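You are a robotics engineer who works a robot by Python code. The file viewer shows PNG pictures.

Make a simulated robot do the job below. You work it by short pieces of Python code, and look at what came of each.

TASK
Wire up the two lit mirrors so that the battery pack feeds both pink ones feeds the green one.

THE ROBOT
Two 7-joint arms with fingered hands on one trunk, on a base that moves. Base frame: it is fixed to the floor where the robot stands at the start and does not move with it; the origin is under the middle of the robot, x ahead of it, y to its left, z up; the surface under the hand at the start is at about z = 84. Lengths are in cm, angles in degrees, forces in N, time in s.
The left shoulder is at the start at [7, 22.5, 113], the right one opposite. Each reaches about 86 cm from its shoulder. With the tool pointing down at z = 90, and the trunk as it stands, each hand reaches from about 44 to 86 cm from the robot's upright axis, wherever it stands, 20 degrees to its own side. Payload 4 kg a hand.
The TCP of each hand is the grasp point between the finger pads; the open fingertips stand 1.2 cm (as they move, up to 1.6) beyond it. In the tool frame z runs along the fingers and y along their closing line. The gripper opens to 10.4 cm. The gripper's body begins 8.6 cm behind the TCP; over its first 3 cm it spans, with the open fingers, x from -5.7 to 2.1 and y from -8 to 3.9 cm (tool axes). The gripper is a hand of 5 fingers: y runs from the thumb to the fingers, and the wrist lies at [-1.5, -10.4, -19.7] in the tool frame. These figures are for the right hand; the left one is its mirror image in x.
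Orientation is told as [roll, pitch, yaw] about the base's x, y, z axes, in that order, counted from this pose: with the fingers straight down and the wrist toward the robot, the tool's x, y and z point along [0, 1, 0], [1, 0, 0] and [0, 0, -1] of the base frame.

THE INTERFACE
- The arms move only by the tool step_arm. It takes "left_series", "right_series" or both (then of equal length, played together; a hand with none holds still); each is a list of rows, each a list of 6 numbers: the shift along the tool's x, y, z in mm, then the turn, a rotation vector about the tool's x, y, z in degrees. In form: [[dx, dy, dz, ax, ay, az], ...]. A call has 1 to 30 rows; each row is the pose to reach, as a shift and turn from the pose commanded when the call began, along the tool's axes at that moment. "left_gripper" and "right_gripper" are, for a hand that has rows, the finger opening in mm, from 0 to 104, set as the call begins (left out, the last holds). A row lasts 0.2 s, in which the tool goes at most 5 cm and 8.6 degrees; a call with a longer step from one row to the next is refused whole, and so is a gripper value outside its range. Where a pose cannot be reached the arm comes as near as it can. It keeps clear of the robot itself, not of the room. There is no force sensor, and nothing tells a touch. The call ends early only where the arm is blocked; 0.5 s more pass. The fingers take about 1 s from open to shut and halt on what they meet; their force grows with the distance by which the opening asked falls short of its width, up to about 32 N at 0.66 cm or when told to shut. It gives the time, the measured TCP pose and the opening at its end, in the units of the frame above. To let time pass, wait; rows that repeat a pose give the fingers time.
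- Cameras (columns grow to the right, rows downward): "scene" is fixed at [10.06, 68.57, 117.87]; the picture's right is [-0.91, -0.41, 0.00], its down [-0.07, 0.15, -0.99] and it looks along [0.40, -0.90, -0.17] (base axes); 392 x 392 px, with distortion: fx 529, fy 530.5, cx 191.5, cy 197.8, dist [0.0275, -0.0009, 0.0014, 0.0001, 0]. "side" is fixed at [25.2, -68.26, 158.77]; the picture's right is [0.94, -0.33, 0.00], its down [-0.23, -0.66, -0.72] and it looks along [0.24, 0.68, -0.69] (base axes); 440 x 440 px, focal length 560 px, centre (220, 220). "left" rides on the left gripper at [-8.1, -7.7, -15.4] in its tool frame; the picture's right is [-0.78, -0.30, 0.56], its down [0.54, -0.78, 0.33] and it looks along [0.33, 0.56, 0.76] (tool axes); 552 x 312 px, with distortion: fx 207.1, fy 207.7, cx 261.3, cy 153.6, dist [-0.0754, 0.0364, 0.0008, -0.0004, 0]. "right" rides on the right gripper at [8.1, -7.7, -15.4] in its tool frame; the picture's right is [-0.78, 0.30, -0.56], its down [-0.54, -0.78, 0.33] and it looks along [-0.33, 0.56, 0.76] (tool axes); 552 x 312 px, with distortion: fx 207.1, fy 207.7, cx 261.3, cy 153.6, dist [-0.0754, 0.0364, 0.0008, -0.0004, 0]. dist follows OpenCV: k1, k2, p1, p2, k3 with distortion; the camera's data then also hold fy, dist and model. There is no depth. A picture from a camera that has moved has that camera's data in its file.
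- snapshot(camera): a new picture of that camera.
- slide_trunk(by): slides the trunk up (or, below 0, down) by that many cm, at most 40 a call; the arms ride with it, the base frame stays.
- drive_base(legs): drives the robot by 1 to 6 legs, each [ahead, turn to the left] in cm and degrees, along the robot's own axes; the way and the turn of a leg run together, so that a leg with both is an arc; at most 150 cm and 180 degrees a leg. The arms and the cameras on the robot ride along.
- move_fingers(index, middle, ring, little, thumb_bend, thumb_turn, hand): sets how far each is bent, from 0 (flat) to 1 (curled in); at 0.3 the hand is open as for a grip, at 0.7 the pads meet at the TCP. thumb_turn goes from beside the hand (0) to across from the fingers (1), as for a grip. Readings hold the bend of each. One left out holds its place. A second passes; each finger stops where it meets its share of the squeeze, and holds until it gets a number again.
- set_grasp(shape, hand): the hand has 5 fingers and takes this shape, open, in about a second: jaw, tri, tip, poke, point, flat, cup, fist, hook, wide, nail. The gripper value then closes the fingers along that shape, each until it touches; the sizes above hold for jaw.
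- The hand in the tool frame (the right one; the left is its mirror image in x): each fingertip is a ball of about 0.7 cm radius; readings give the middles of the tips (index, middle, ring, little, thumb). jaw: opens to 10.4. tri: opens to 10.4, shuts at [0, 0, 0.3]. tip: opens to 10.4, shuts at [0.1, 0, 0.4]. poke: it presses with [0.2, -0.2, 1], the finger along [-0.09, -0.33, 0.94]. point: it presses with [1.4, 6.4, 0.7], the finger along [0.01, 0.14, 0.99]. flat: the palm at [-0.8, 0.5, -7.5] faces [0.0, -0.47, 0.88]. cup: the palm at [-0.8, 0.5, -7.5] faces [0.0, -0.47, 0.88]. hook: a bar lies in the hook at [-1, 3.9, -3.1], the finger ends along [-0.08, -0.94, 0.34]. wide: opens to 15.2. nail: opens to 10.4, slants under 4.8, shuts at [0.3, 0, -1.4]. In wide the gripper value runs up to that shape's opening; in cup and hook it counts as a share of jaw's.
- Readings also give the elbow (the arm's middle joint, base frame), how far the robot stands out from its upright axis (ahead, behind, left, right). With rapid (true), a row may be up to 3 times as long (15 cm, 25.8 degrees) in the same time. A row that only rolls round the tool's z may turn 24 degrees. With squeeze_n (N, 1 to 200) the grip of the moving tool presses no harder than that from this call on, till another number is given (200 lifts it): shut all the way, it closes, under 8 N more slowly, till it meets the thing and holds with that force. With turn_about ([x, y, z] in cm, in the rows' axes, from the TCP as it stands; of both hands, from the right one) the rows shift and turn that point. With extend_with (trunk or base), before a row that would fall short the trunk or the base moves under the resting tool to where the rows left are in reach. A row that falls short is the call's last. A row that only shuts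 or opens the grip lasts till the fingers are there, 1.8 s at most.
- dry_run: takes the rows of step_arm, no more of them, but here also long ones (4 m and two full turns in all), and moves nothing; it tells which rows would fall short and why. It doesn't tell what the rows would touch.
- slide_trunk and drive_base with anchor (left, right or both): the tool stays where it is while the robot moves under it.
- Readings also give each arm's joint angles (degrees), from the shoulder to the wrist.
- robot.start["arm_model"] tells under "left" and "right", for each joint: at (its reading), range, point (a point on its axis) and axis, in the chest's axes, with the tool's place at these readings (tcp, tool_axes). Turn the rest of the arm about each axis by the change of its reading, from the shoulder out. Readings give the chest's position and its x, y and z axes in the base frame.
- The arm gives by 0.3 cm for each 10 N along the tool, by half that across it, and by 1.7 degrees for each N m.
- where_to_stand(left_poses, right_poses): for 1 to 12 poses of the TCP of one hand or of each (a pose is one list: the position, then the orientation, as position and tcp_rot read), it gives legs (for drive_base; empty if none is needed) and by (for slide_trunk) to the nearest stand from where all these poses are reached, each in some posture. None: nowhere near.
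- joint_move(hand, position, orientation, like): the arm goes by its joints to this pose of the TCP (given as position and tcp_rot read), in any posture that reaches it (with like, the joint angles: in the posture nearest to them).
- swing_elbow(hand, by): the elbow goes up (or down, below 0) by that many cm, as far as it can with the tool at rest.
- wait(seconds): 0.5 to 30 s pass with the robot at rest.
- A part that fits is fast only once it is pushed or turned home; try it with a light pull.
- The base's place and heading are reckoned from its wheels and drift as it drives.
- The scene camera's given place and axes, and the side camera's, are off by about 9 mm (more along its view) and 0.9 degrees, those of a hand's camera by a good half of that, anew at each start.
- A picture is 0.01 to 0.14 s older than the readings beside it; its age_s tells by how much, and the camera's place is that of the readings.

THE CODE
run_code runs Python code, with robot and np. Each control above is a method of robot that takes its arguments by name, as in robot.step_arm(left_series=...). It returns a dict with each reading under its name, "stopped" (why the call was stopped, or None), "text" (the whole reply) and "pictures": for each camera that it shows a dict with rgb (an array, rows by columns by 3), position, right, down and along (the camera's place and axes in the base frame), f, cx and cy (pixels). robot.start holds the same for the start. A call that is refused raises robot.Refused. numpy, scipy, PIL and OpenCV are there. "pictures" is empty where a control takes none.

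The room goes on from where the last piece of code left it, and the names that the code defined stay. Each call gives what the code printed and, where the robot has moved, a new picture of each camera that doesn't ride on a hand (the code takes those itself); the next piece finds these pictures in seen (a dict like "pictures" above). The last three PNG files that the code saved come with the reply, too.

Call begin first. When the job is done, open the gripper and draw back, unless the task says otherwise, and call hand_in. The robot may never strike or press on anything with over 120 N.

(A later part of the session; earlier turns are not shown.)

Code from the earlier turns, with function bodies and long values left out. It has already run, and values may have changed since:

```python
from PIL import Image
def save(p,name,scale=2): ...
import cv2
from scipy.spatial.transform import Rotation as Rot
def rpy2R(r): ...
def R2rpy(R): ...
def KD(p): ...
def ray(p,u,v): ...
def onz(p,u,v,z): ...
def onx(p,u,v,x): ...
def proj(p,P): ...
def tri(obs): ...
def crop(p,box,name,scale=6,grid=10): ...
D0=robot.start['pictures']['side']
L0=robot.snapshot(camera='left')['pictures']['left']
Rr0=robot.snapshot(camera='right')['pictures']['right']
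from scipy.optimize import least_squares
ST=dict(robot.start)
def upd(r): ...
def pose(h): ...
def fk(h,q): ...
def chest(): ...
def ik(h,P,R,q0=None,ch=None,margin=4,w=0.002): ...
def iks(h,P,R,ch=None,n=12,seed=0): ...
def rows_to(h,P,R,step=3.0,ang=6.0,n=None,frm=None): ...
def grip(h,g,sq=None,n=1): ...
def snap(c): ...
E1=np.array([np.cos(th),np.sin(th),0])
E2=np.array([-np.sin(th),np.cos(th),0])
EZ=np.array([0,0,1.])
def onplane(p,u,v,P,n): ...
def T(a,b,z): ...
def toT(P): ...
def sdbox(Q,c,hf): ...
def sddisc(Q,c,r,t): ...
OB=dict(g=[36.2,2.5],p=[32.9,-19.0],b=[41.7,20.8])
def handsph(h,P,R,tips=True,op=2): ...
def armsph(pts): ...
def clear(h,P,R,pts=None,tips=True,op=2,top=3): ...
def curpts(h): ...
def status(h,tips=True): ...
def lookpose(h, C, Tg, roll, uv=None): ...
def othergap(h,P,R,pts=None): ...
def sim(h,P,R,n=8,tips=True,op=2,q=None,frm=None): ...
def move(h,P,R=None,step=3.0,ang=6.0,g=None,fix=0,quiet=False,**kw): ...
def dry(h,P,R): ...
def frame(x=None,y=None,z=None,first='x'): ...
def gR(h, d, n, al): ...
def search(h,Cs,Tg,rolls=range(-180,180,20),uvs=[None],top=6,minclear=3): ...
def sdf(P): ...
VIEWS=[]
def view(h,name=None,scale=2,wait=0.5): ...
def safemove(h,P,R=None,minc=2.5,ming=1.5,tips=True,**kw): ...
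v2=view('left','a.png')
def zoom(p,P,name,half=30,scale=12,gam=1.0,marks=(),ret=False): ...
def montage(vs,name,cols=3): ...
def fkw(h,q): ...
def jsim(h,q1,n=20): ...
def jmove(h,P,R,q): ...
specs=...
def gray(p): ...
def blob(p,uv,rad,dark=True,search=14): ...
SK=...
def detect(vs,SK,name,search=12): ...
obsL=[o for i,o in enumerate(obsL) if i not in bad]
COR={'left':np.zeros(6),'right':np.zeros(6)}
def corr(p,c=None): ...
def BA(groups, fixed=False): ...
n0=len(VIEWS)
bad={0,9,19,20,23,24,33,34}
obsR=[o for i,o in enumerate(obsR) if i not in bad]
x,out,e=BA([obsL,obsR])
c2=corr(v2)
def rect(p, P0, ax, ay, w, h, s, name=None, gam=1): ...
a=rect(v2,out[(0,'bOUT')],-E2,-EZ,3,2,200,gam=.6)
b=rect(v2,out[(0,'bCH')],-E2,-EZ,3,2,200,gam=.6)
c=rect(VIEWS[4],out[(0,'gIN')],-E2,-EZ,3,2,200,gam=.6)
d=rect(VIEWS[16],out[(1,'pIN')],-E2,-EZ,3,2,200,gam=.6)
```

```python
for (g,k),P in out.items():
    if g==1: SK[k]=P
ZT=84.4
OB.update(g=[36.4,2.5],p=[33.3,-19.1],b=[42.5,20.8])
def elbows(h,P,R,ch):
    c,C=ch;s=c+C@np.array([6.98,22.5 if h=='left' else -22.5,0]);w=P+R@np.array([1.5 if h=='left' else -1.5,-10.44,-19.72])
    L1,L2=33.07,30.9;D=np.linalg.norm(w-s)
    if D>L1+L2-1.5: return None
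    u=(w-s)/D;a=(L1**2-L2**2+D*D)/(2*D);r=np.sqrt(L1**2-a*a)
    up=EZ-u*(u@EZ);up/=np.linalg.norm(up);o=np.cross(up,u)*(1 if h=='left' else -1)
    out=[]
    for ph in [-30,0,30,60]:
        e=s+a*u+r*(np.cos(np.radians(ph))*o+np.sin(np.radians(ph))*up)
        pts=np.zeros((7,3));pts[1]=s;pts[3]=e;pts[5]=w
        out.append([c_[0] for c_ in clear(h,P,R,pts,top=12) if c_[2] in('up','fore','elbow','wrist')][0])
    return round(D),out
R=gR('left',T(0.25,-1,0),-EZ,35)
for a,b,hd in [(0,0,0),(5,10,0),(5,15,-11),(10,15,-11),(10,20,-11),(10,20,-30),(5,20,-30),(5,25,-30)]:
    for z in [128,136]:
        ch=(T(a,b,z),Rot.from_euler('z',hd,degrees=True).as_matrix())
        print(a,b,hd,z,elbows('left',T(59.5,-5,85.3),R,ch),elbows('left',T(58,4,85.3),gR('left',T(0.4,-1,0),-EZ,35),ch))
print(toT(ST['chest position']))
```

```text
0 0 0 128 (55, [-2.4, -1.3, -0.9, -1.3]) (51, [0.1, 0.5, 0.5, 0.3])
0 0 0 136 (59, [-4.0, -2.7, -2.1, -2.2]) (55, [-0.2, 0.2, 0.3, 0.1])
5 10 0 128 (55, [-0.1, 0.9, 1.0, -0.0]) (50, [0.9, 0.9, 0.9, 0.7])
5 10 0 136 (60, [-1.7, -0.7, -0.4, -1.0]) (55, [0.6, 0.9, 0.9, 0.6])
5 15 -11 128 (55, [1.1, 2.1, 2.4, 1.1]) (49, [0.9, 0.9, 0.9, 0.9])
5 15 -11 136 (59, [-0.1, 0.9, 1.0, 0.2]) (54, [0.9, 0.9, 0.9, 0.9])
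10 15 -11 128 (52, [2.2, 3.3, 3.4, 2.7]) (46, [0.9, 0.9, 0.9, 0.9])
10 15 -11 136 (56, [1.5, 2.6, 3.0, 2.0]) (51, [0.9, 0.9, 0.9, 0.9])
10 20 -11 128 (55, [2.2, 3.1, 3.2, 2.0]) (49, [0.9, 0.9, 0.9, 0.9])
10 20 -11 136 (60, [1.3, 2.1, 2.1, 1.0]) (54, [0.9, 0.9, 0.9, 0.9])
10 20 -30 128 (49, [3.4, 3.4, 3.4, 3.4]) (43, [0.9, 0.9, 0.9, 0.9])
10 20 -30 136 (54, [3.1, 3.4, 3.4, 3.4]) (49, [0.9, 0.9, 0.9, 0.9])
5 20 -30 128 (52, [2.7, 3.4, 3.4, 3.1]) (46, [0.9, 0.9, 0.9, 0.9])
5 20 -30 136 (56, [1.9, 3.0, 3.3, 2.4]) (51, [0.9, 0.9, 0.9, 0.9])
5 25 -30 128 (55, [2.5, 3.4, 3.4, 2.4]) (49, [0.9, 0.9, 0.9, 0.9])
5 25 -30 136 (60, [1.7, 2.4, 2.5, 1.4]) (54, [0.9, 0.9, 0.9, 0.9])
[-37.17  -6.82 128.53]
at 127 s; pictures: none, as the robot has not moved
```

```python
for al in [0,20]:
  for xx,yy,hd in [(0,0,0),(3,0,0),(0,-8,0),(0,-15,0),(0,-15,15)]:
    for z in [128,138,143]:
        ch=(np.array([xx,yy,z]),Rot.from_euler('z',hd,degrees=True).as_matrix())
        print(al,xx,yy,hd,z,elbows('right',T(63.5,-6,85.3),gR('right',T(-0.25,1,0),-EZ,al),ch),elbows('right',T(58,3,85.3),gR('right',T(-0.4,1,0),-EZ,al),ch))
```

```text
0 0 0 0 128 (50, [-3.3, 2.8, 7.0, 9.4]) (48, [-4.5, 1.2, 5.2, 4.9])
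0 0 0 0 138 (55, [-3.1, 2.6, 7.1, 9.5]) (53, [-5.4, 1.5, 4.8, 4.8])
0 0 0 0 143 (58, [-2.0, 2.7, 6.7, 8.9]) (57, [-3.6, 1.7, 4.4, 4.4])
0 3 0 0 128 (47, [-1.9, 4.0, 8.1, 10.6]) (45, [-4.2, 2.0, 5.6, 5.6])
0 3 0 0 138 (53, [-2.2, 4.1, 8.8, 11.1]) (51, [-4.0, 3.1, 5.5, 5.5])
0 3 0 0 143 (56, [-1.3, 4.1, 8.4, 10.7]) (55, [-2.9, 3.1, 5.2, 5.2])
0 0 -8 0 128 (51, [0.7, 5.6, 8.8, 9.9]) (50, [-2.0, 3.0, 5.5, 5.0])
0 0 -8 0 138 (56, [0.0, 4.9, 8.4, 9.7]) (56, [-2.6, 2.9, 5.0, 4.7])
0 0 -8 0 143 (59, [0.3, 4.4, 7.6, 8.9]) (59, [-1.7, 2.5, 4.5, 4.2])
0 0 -15 0 128 (53, [3.4, 7.3, 9.6, 9.8]) (53, [-0.2, 4.2, 5.5, 4.9])
0 0 -15 0 138 (58, [2.1, 6.0, 8.6, 9.3]) (58, [-1.2, 3.1, 4.9, 4.4])
0 0 -15 0 143 (61, [1.8, 5.0, 7.3, 8.1]) (61, [-0.8, 2.2, 4.0, 3.7])
0 0 -15 15 128 (47, [4.5, 8.4, 10.7, 11.3]) (48, [1.2, 5.5, 5.9, 5.8])
0 0 -15 15 138 (53, [4.3, 9.3, 11.3, 11.3]) (54, [2.1, 5.7, 5.9, 5.7])
0 0 -15 15 143 (56, [3.9, 8.6, 11.2, 11.3]) (57, [1.8, 5.5, 5.7, 5.5])
20 0 0 0 128 (51, [-1.6, 3.1, 7.0, 9.2]) (49, [-4.3, 1.6, 5.7, 8.0])
20 0 0 0 138 (56, [-2.2, 2.7, 6.6, 9.0]) (55, [-4.3, 1.1, 5.6, 8.0])
20 0 0 0 143 (60, [-1.6, 2.5, 5.8, 8.0]) (58, [-3.7, 1.0, 5.1, 7.3])
20 3 0 0 128 (48, [-0.7, 4.4, 8.5, 10.2]) (46, [-3.0, 3.1, 7.2, 8.5])
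20 3 0 0 138 (54, [-1.4, 4.0, 8.5, 10.7]) (52, [-3.5, 2.6, 7.3, 8.4])
20 3 0 0 143 (57, [-1.0, 3.8, 7.9, 10.0]) (56, [-2.8, 2.5, 6.8, 8.2])
20 0 -8 0 128 (51, [2.2, 6.6, 9.4, 10.4]) (50, [-0.5, 4.3, 7.4, 8.4])
20 0 -8 0 138 (56, [1.0, 5.5, 8.7, 10.0]) (56, [-1.5, 3.3, 6.7, 8.0])
20 0 -8 0 143 (60, [1.0, 4.8, 7.6, 8.9]) (59, [-1.4, 2.6, 5.8, 7.0])
20 0 -15 0 128 (52, [5.0, 8.9, 10.7, 11.0]) (52, [2.0, 5.9, 8.1, 8.1])
20 0 -15 0 138 (57, [3.5, 7.4, 9.7, 10.2]) (58, [0.5, 4.2, 6.8, 7.3])
20 0 -15 0 143 (60, [3.0, 6.2, 8.3, 8.9]) (61, [-0.0, 3.0, 5.2, 5.9])
20 0 -15 15 128 (47, [6.6, 10.1, 11.8, 12.4]) (47, [3.8, 7.3, 8.6, 8.6])
20 0 -15 15 138 (53, [5.2, 9.9, 12.6, 13.4]) (53, [2.9, 7.7, 8.6, 8.6])
20 0 -15 15 143 (56, [4.7, 9.2, 11.8, 12.8]) (56, [2.3, 6.8, 8.6, 8.5])
at 127 s; pictures: none, as the robot has not moved
```

```python
c,C=chest()
safemove('right',T(15,-12,118),rpy2R([10,-20,0]))
safemove('right',c+[52,-15,-3],rpy2R([20,-25,5]));status('right')
safemove('left',c+[50,30,-3],rpy2R([-15,-25,-5]));status('left')
upd(robot.slide_trunk(by=8));status('right');print(ST['stands out'],ST['robot x, y, heading'])
def goto(x,y,hd,back=False):
    x0,y0,h0=ST['robot x, y, heading'];d=np.hypot(x-x0,y-y0);a=np.degrees(np.arctan2(y-y0,x-x0))
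    if back:a=a-180 if a>0 else a+180;d=-d
    legs=[[0,float(a-h0)],[float(d),0],[0,float(hd-a)]]
    legs=[l for l in legs if abs(l[0])+abs(l[1])>.5]
    r=upd(robot.drive_base(legs=legs));upd(robot.wait(seconds=1));print(legs,ST['robot x, y, heading'],ST['chest position'])
```

```text
moved right err 0.43 0.4
moved right err 0.23 0.4
right P [ 14.32 -14.57 125.65] T [ 16.8  -11.63 125.65] rpy [20.3, -25.1, 5.1] op 2.35 q [89.4, 63.6, -69.7, 130.4, 54.8, -59.5, 72.9] elb [-15.05, -51.35, 129.08] [(19.5, 'pdisc', 'itip'), (23.3, 'gdisc', 'itip'), (26.0, 'rwall', 'elbow')]
moved left err 0.22 0.3
left P [ 12.39  30.37 125.46] T [  6.48  32.15 125.46] rpy [-14.9, -24.9, -4.8] op 0.85 q [51.0, 89.3, -30.8, 127.1, 75.8, -47.7, 43.6] elb [-28.25, 55.62, 128.93] [(38.7, 'gdisc', 'itip'), (44.1, 'table', 'ttip'), (45.1, 'bbox', 'itip')]
right P [ 14.35 -14.68 133.68] T [ 16.85 -11.73 133.68] rpy [20.3, -25.2, 5.0] op 2.35 q [90.2, 63.9, -70.5, 130.4, 54.9, -59.2, 73.1] elb [-14.95, -51.34, 136.98] [(25.6, 'pdisc', 'itip'), (25.8, 'rwall', 'elbow'), (28.9, 'gdisc', 'itip')]
[55.7, 27.0, 62.3, 58.3] [-37.87, 0.46, -0.4]
at 134 s; pictures: scene, side
```

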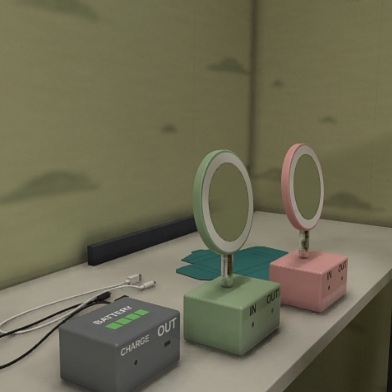

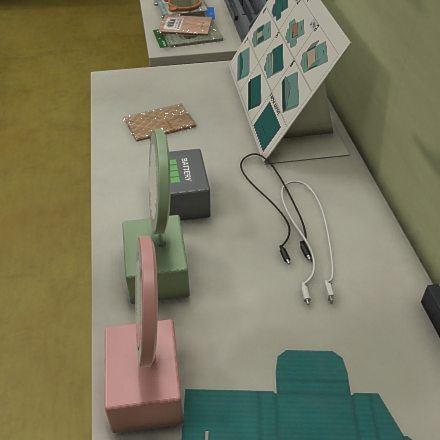

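```python
goto(-3,-14,12);status('right');status('left')
Rp=gR('right',T(-0.25,1,0),-EZ,20)
for z in [120,105,95,85.3]:
    print(z,sim('right',T(63.5,-6,z),Rp))
```

```text
[[0, -22.122959353121352], [37.74928476143621, 0], [0, 34.52295935312135]] [-2.94, -14.35, 12.6] [-3.07, -14.24, 136.27]
right P [ 51.24 -17.01 133.7 ] T [ 53.52  -7.11 133.7 ] rpy [20.4, -25.2, 17.9] op 2.35 q [90.2, 63.8, -70.3, 130.4, 54.9, -59.3, 73.1] elb [30.77, -59.24, 137.12] [(23.6, 'pdisc', 'up'), (25.4, 'gdisc', 'ttip'), (26.6, 'rwall', 'elbow')]
left P [ 39.21  26.36 133.33] T [ 33.58  33.24 133.33] rpy [-15.0, -24.8, 8.1] op 0.85 q [50.8, 89.2, -30.5, 127.0, 76.0, -47.8, 43.5] elb [-6.15, 41.96, 136.89] [(32.4, 'gdisc', 'ttip'), (41.3, 'bbox', 'ttip'), (45.6, 'gstem', 'ttip')]
120 {'err': np.float64(0.0), 'worst': (16.7, 'wall', 'little', np.float64(1.0)), 'og': 36.3, 'q': array([ 84.,  50., -78., 102.,  62., -64.,  72.]), 'elb': array([ 36., -53., 134.])}
105 {'err': np.float64(0.0), 'worst': (15.7, 'pdisc', 'fore', np.float64(1.0)), 'og': 36.3, 'q': array([ 69.,  48., -84.,  97.,  45., -50.,  78.]), 'elb': array([ 35., -53., 128.])}
95 {'err': np.float64(0.0), 'worst': (9.9, 'table', 'itip', np.float64(1.0)), 'og': 36.4, 'q': array([ 59.,  43., -86.,  87.,  35., -39.,  82.]), 'elb': array([ 35., -51., 123.])}
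85.3 {'err': np.float64(0.0), 'worst': (0.2, 'table', 'itip', np.float64(1.0)), 'og': 36.5, 'q': array([ 52.,  36., -88.,  71.,  27., -28.,  86.]), 'elb': array([ 34., -47., 119.])}
at 140 s; pictures: scene, side
```

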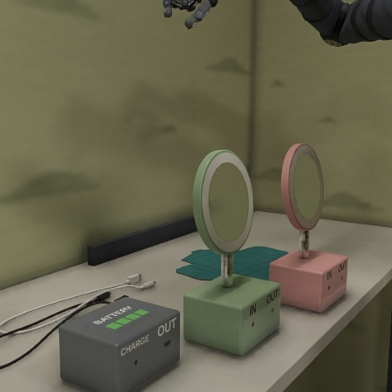

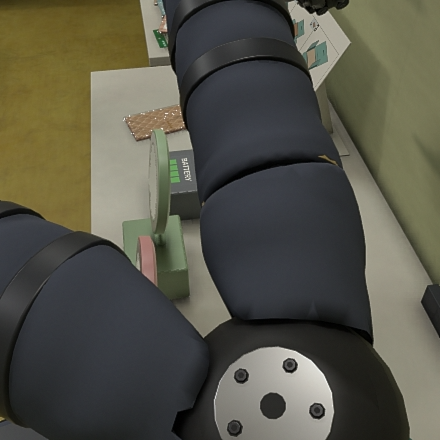

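```python
safemove('right',T(63,-10,115),Rp);status('right')
safemove('right',T(63,-14,100),Rp);status('right');w0=view('right')
safemove('right',T(66,-14,91),Rp);status('right');w1=view('right','a.png')
safemove('right',T(63.5,-6,92),Rp);status('right');w2=view('right','b.png')
rect(w1,T(62,-2,85),E1,-E2,14,20,50,'c.png')
```

```text
moved right err 0.29 0.2
right P [ 59.72 -21.65 114.99] T [ 62.72 -10.08 114.99] rpy [19.9, -0.1, 3.3] op 2.35 q [77.5, 56.9, -79.9, 106.4, 57.8, -58.1, 71.9] elb [33.16, -56.45, 132.3] [(17.4, 'wall', 'little'), (21.6, 'pdisc', 'fore'), (24.0, 'gdisc', 'ttip')]
moved right err 0.13 0.4
right P [ 59.33 -25.66  99.95] T [ 63.09 -14.09  99.95] rpy [20.3, 0.2, 3.4] op 2.35 q [61.0, 58.2, -84.2, 98.8, 43.7, -39.1, 74.9] elb [30.95, -57.62, 127.24] [(14.9, 'table', 'itip'), (15.2, 'pdisc', 'fore'), (16.8, 'bar', 'little')]
moved right err 0.05 0.3
right P [ 62.24 -26.15  90.98] T [ 66.04 -14.02  90.98] rpy [19.7, 0.0, 3.4] op 2.35 q [55.2, 49.3, -86.7, 80.3, 41.3, -27.3, 72.5] elb [32.4, -53.66, 123.22] [(5.9, 'table', 'itip'), (9.1, 'bar', 'little'), (13.4, 'pdisc', 'fore')]
moved right err 0.17 0.4
right P [ 61.1  -17.71  92.01] T [63.34 -5.95 92.01] rpy [19.9, -0.4, 3.3] op 2.35 q [55.1, 41.1, -84.4, 83.1, 31.7, -37.1, 82.3] elb [33.95, -49.59, 121.69] [(6.9, 'table', 'ttip'), (10.1, 'pdisc', 'fore'), (12.2, 'bar', 'little')]
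at 148 s; pictures: scene, side, a.png, b.png, c.png
```

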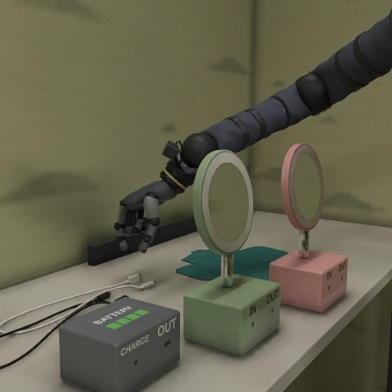

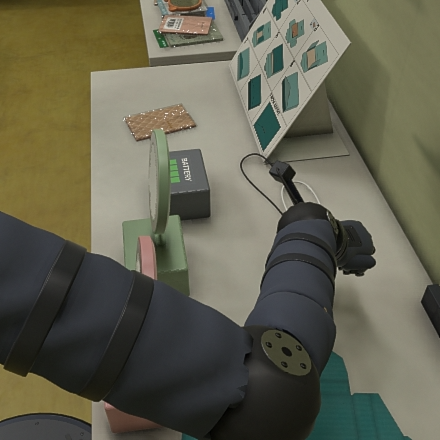

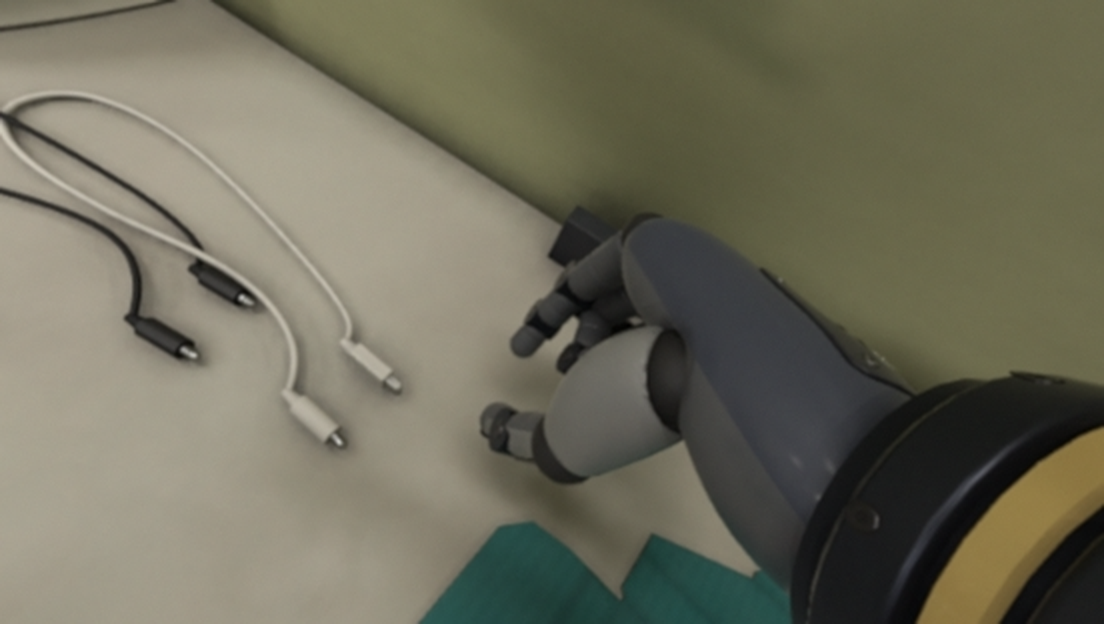

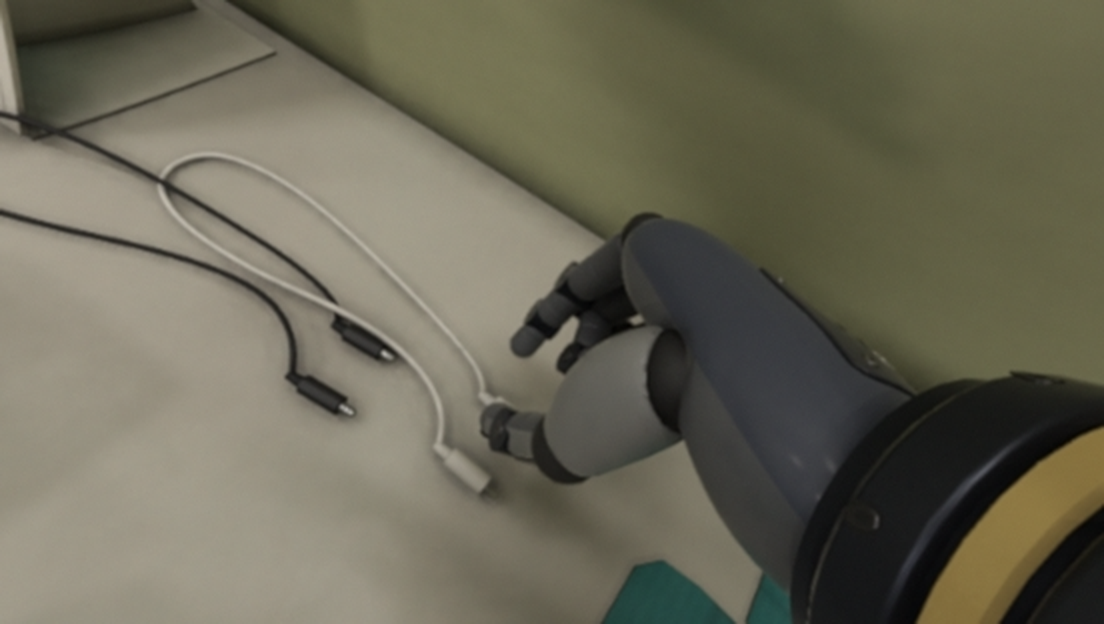

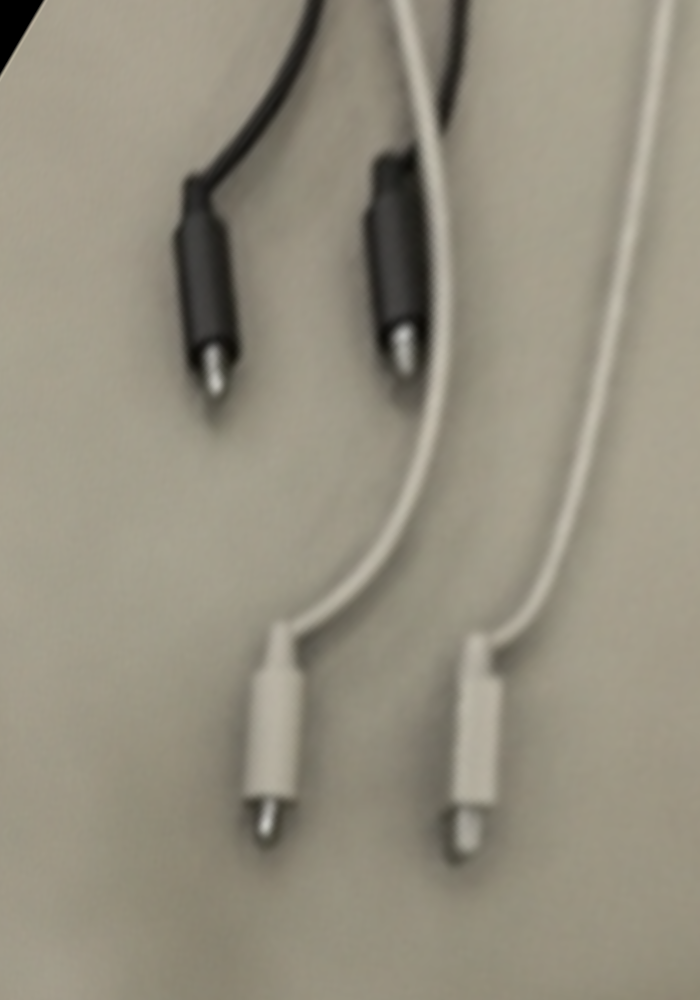

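```python
def gridrect(p,c,w,h,s,gam=1,ax=None,ay=None):
    ax=E1 if ax is None else ax;ay=-E2 if ay is None else ay
    im=rect(p,c,ax,ay,w,h,s,gam=gam).copy()
    for i in range(-int(w/2),int(w/2)+1):
        for j in range(-int(h/2),int(h/2)+1):
            cv2.circle(im,(int(w*s/2+i*s),int(h*s/2+j*s)),3 if i==j==0 else 1,(255,0,0),-1)
    return im
Image.fromarray(np.vstack([np.hstack([gridrect(p,T(62,-7,z),8,6,70) for p in (w0,w1,w2)]) for z in (85,86)])).save('a.png')
# table height from the teal card's corner
print(toT(tri([(corr(w1),326,267.5),(corr(w2),381,284)])[0]) )
def blobs(p): pass
print([toT(corr(p)['position']) for p in (w0,w1,w2)])
save(w0,'b.png')
```

```text
[ 66.53 -26.12  83.08]
[array([ 55.3 , -13.97, 116.88]), array([ 58.2 , -13.96, 107.88]), array([ 55.42,  -5.98, 108.95])]
at 148 s; pictures: a.png, b.png
```

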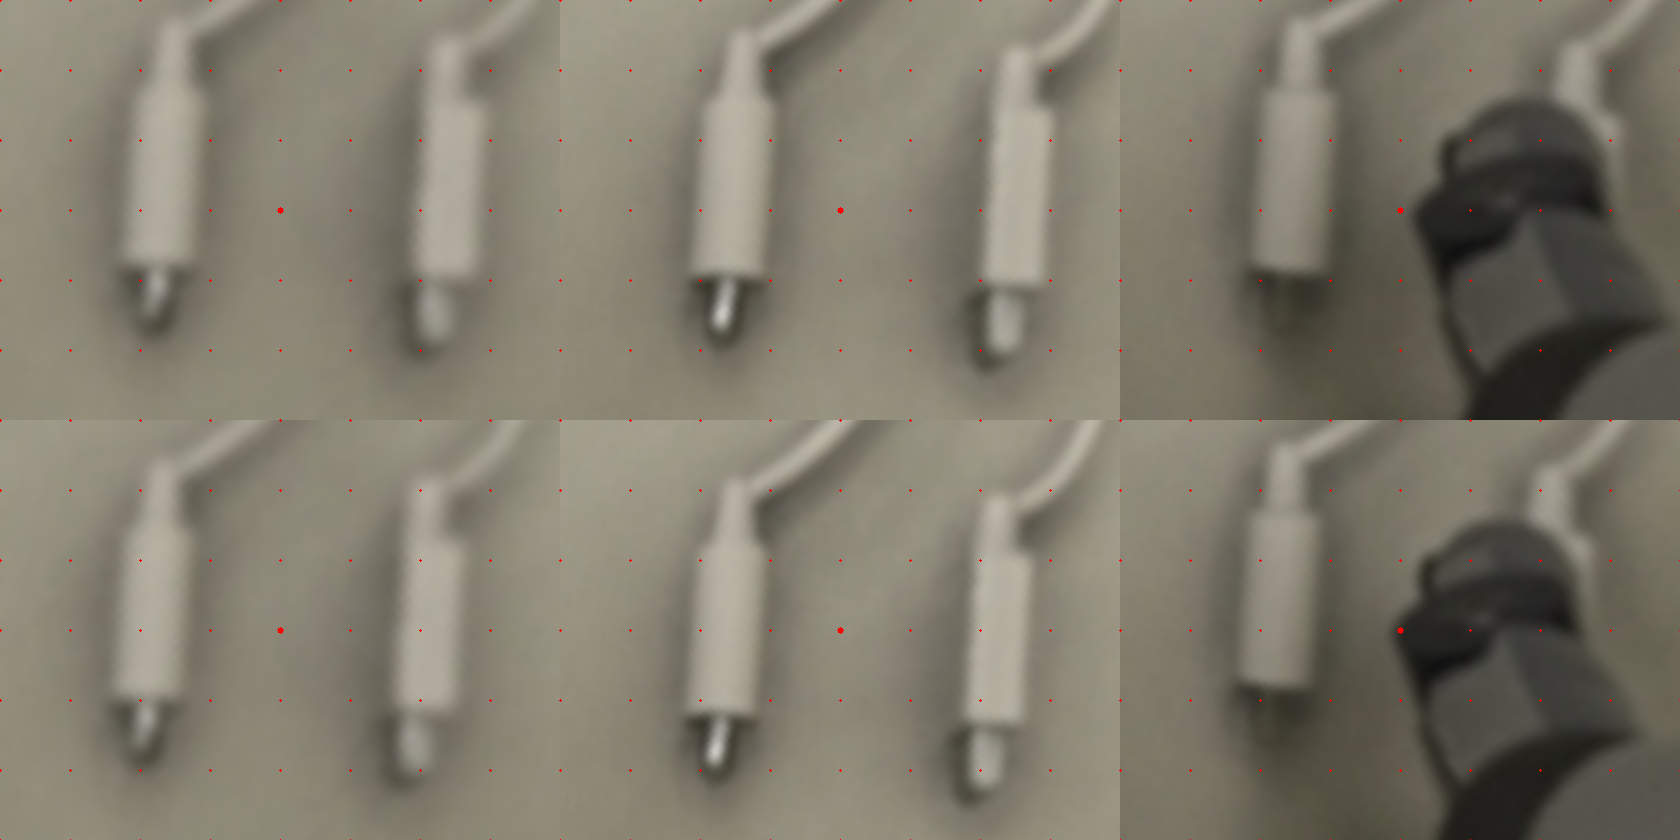

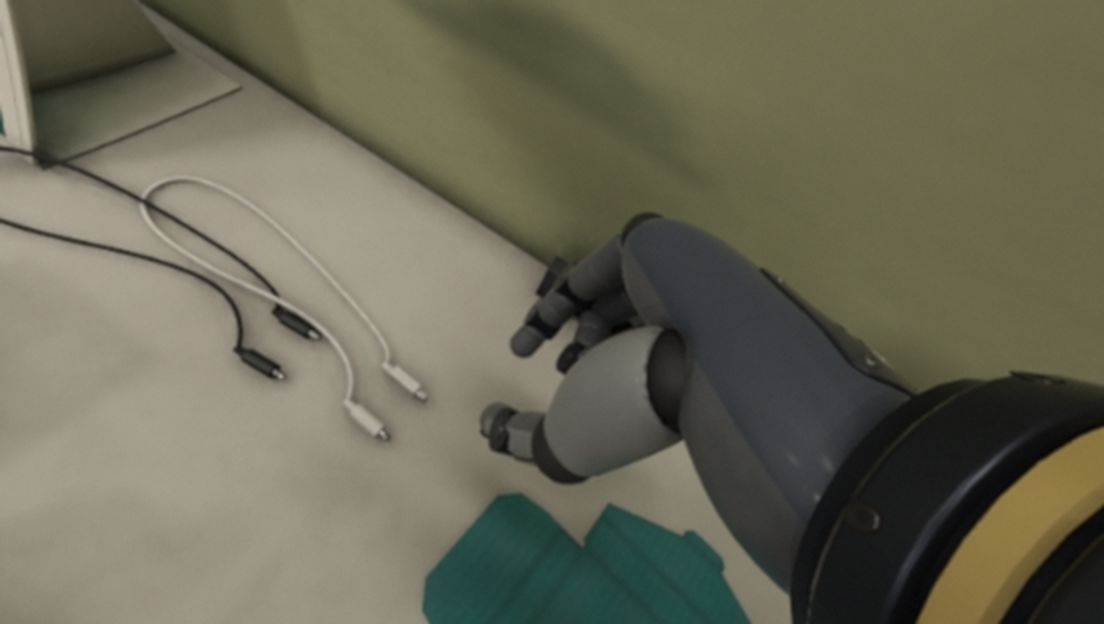

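```python
Rp=gR('right',T(0.05,1,0),-EZ,20)
def tipmid(h):
    t=np.array(ST[h+'_fingertips']);return (t[0]+t[4])/2
def tipsW(h):
    P,R=pose(h);t=np.array(ST[h+'_fingertips']);return P+R@t[0],P+R@t[4]
grip('right',19);print(ST['right_fingertips'])
off=np.array([0,-0.1,0.33])
G=T(64.3,-6.9,85.5)
safemove('right',G+[0,0,3]-Rp@off,Rp,minc=1,fix=1);status('right');p=view('right');zoom(p,G,'a.png',45,10,marks=[G,*tipsW('right')])
safemove('right',G+[0,0,.4]-Rp@off,Rp,minc=-1,step=1,fix=1);status('right');p=view('right');zoom(corr(p),G,'b.png',45,10,marks=[G,*tipsW('right')])
crop(snap('scene'),(100,240,180,310),'c.png',10)
```

```text
[[0.22, 0.87, 0.23], [-0.86, -0.38, -4.9], [-2.52, -0.66, -5.68], [-3.58, -0.78, -6.3], [0.09, -0.93, 0.1]]
moved right err 0.11 0.3
right P [ 61.89 -18.97  88.91] T [64.35 -7.04 88.91] rpy [20.2, -0.2, -13.6] op 1.81 q [47.5, 36.6, -77.7, 79.7, 17.7, -47.1, 99.9] elb [32.94, -48.16, 118.06] [(3.8, 'table', 'ttip'), (7.1, 'pdisc', 'fore'), (11.5, 'bar', 'little')]
moved right err 0.02 0.4
right P [ 61.96 -18.96  86.22] T [64.42 -7.01 86.22] rpy [19.8, 0.3, -13.5] op 1.81 q [46.8, 34.4, -79.5, 74.6, 16.6, -44.0, 101.3] elb [32.61, -46.84, 117.24] [(1.1, 'table', 'itip'), (6.4, 'pdisc', 'fore'), (11.2, 'bar', 'little')]
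at 153 s; pictures: scene, side, a.png, b.png, c.png
```

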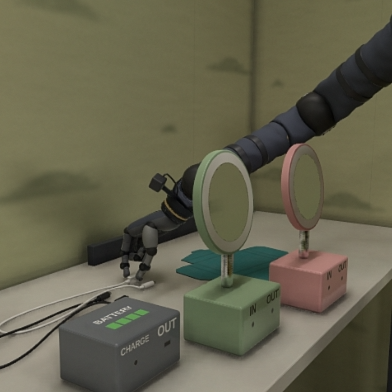

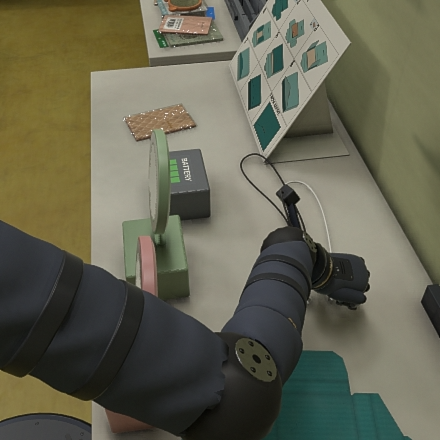

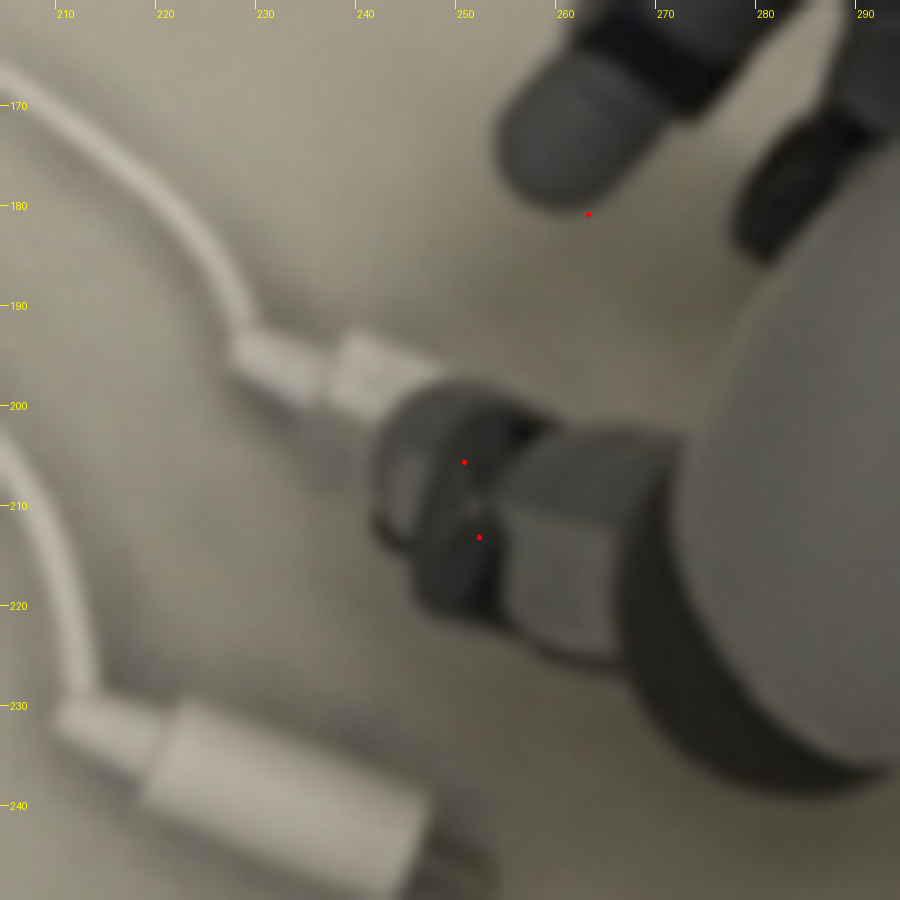

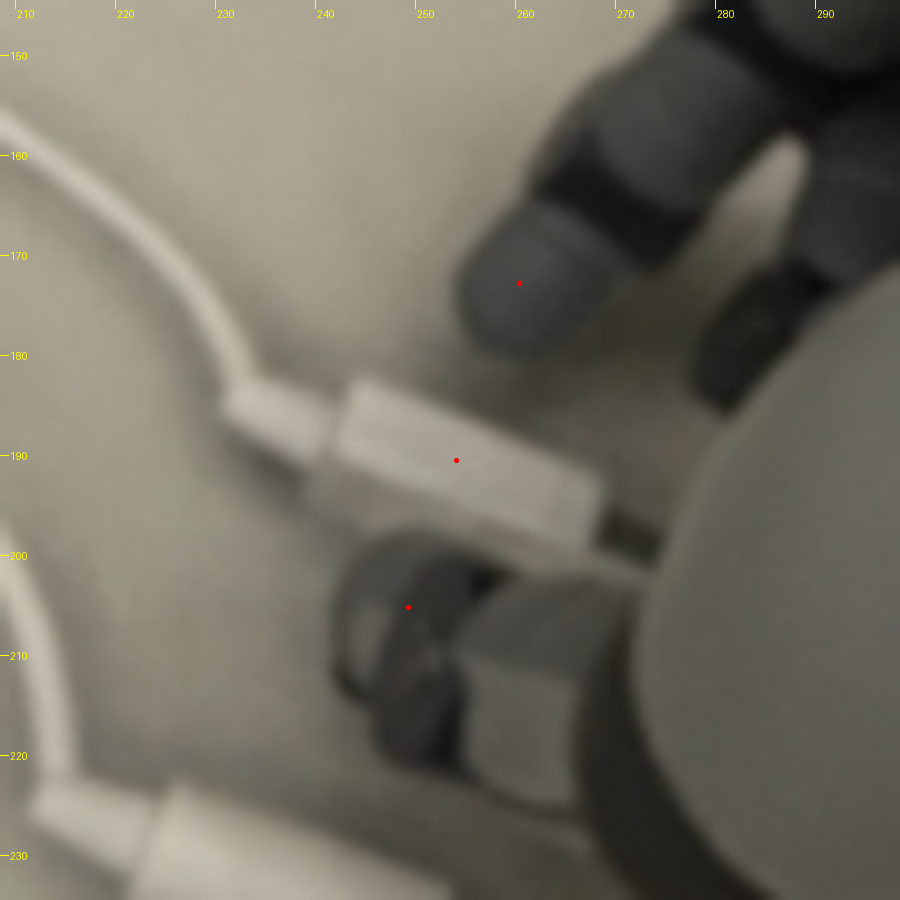

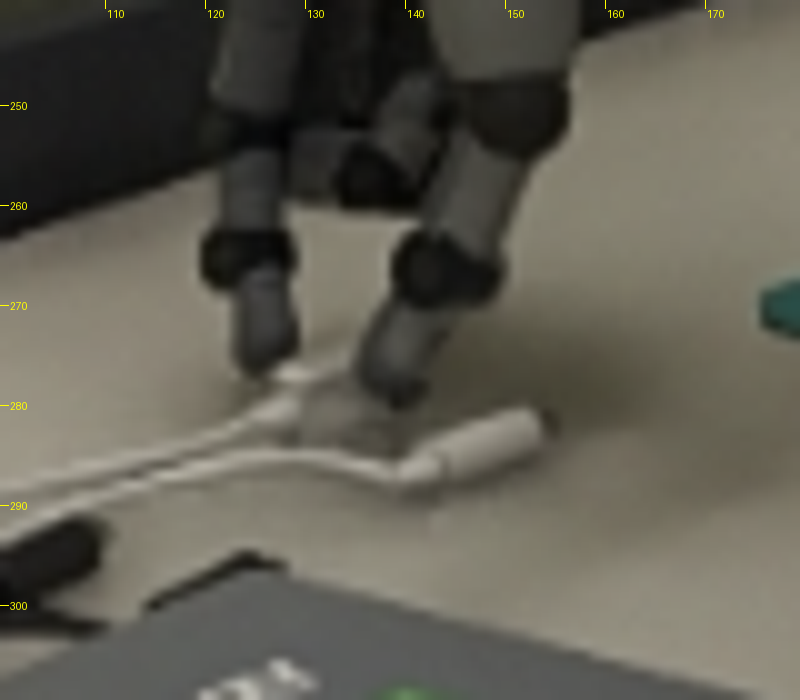

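```python
ZT=84.05
def rel(h,dw,rot=None,n=1,hold=0,**kw):
    P,R=pose(h);d=R.T@np.array(dw,float)*10;rv=np.zeros(3) if rot is None else R.T@np.array(rot,float)
    rows=[list(map(float,np.r_[d,rv]*(i+1)/n)) for i in range(n)];rows+= [rows[-1]]*hold
    return upd(robot.step_arm(**{h+'_series':rows},**kw))
rel('right',T(-0.05,0,-0.7),n=2);status('right')
crop(snap('scene'),(100,240,180,310),'c.png',10)
grip('right',0,sq=12,n=3);print(ST['right_opening'],ST['right_fingertips'])
rel('right',[0,0,3],n=4);status('right')
p=view('right');zoom(corr(p),pose('right')[0],'a.png',45,10,marks=tipsW('right'))
```

```text
right P [ 61.88 -19.01  85.56] T [64.35 -7.08 85.56] rpy [19.9, 0.3, -13.4] op 1.81 q [46.2, 33.6, -79.4, 73.3, 15.9, -43.2, 101.5] elb [32.54, -46.22, 116.67] [(0.5, 'table', 'itip'), (6.0, 'pdisc', 'fore'), (11.3, 'bar', 'little')]
0.69 [[0.13, 0.8, 0.42], [-0.8, -0.36, -5.52], [-2.49, -0.52, -6.39], [-3.72, -0.59, -6.91], [-0.02, -1.11, 0.22]]
right P [ 61.75 -18.87  88.52] T [64.19 -6.96 88.52] rpy [19.8, 0.3, -13.5] op 0.69 q [47.7, 36.2, -78.3, 79.1, 18.2, -47.3, 99.9] elb [32.8, -47.99, 117.89] [(3.4, 'table', 'itip'), (7.0, 'pdisc', 'fore'), (11.6, 'bar', 'little')]
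at 157 s; pictures: scene, side, c.png, a.png
```

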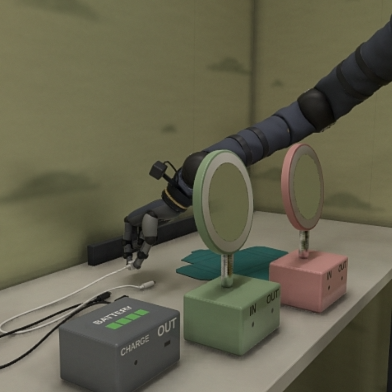

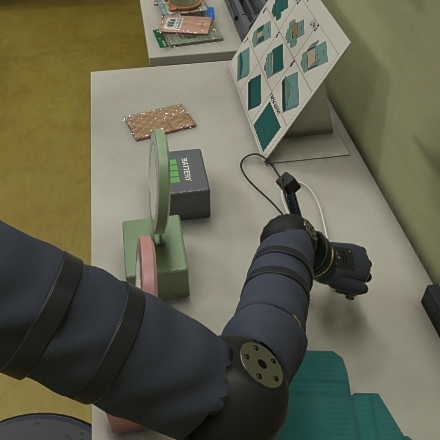

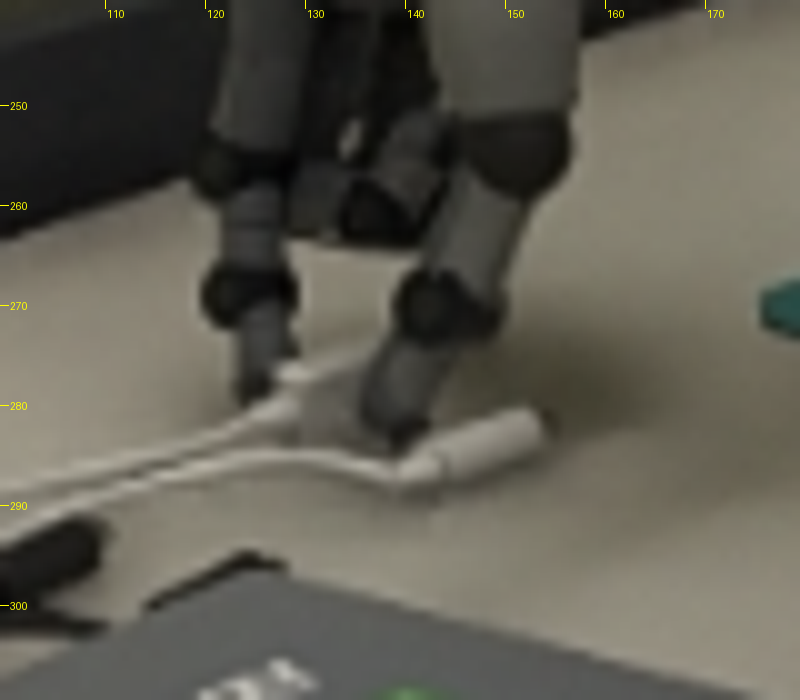

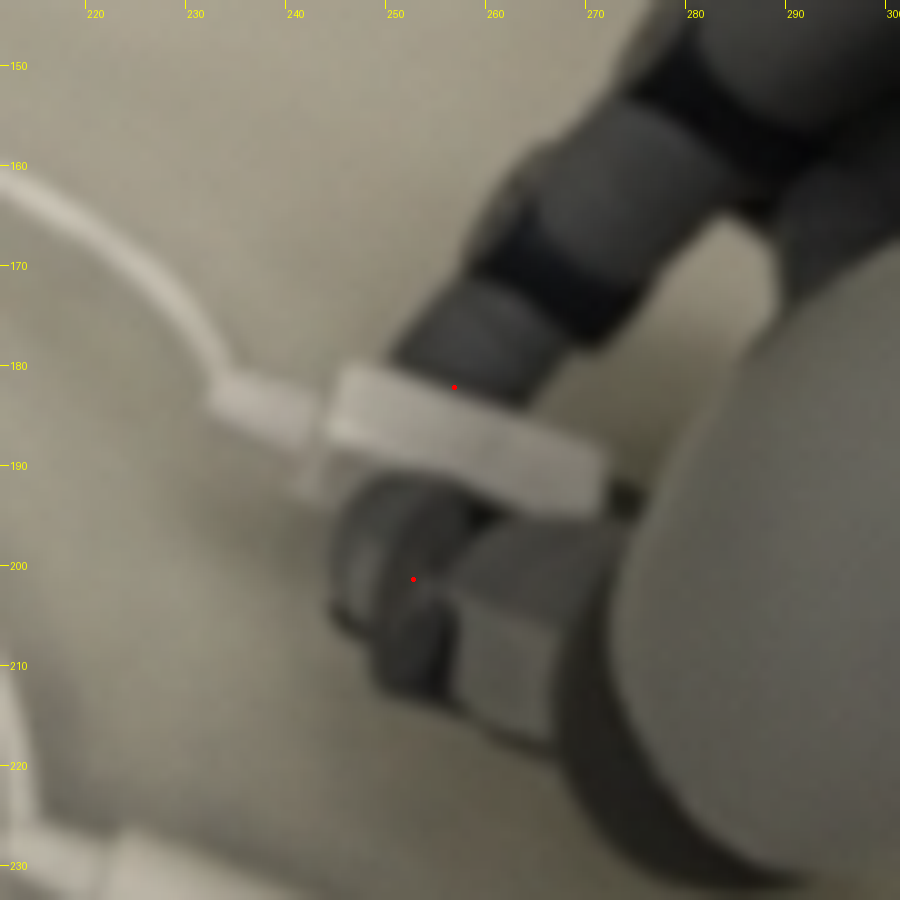

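```python
safemove('right',T(64,-2,105),step=2,minc=1);status('right');view('right','a.png')
safemove('right',T(62,2,118),step=2);status('right');view('right','b.png')
```

```text
moved right err 0.2 0.0
right P [ 62.61 -14.03 104.85] T [ 64.13  -2.05 104.85] rpy [19.8, 0.3, -13.5] op 0.57 q [62.1, 36.7, -74.0, 93.9, 32.1, -68.3, 94.0] elb [36.73, -47.14, 124.01] [(12.5, 'pdisc', 'fore'), (15.6, 'gdisc', 'wrist'), (16.6, 'wall', 'index')]
moved right err 0.18 0.0
right P [ 61.13  -9.7  118.09] T [ 61.86   1.93 118.09] rpy [19.8, 0.3, -13.5] op 0.57 q [74.7, 31.5, -69.8, 97.8, 42.0, -84.3, 92.9] elb [39.65, -43.69, 129.49] [(16.2, 'pdisc', 'up'), (18.9, 'wall', 'index'), (21.4, 'gdisc', 'thenar')]
at 162 s; pictures: scene, side, a.png, b.png
```

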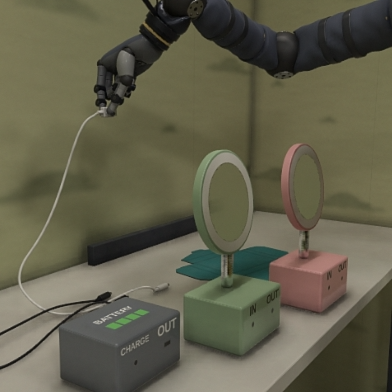

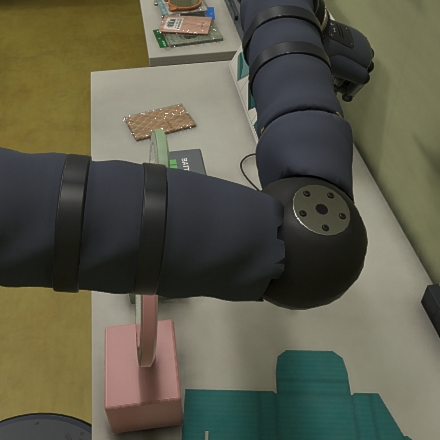

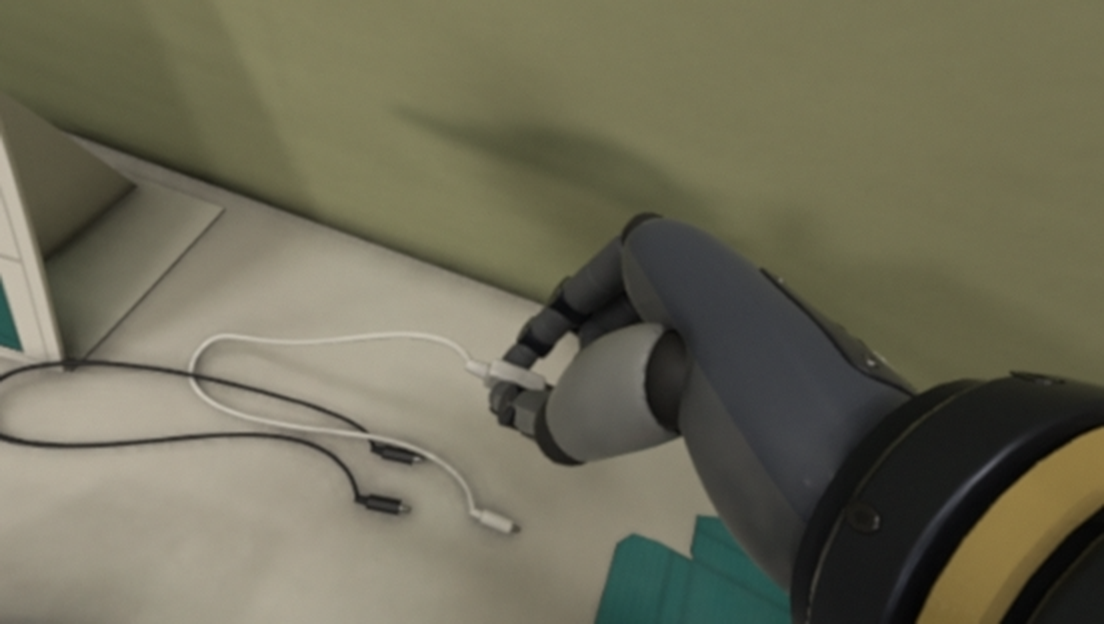

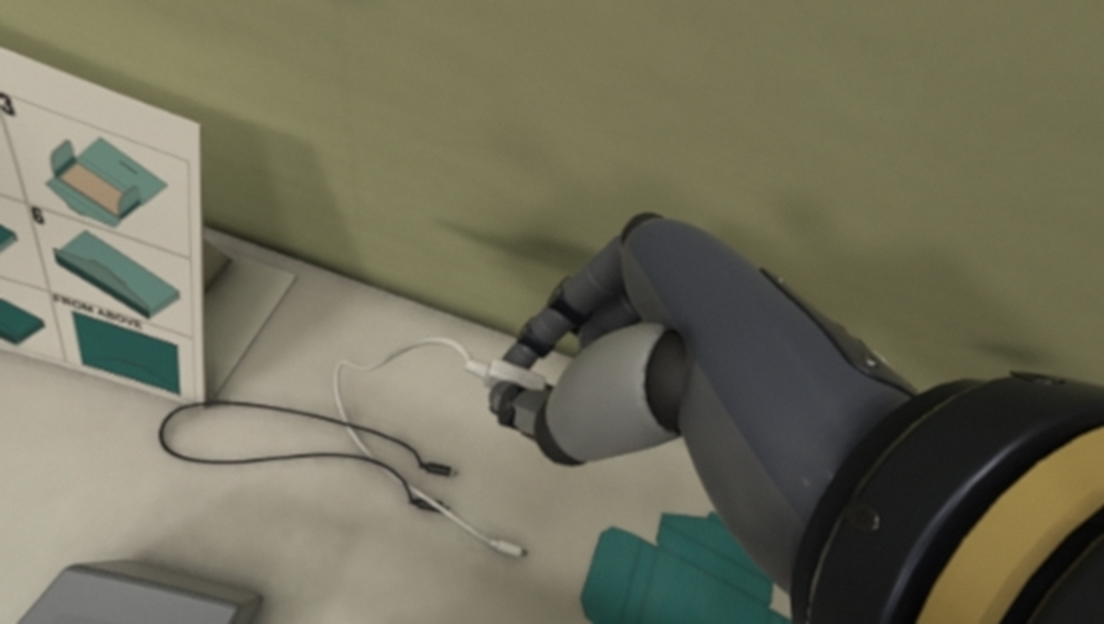

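```python
crop(VIEWS[-1],(150,160,280,290),'a.png',7)
safemove('right',T(62,4,128),step=1.5);status('right');p=view('right');crop(p,(100,150,320,312),'b.png',5)
```

```text
moved right err 0.22 0.1
right P [ 61.53  -7.7  128.18] T [ 61.88   3.97 128.18] rpy [19.8, 0.4, -13.6] op 0.57 q [85.2, 25.9, -65.7, 91.9, 49.3, -92.3, 89.0] elb [41.06, -40.95, 134.64] [(18.4, 'pdisc', 'up'), (18.8, 'wall', 'index'), (27.1, 'gdisc', 'ttip')]
at 165 s; pictures: scene, side, a.png, b.png
```

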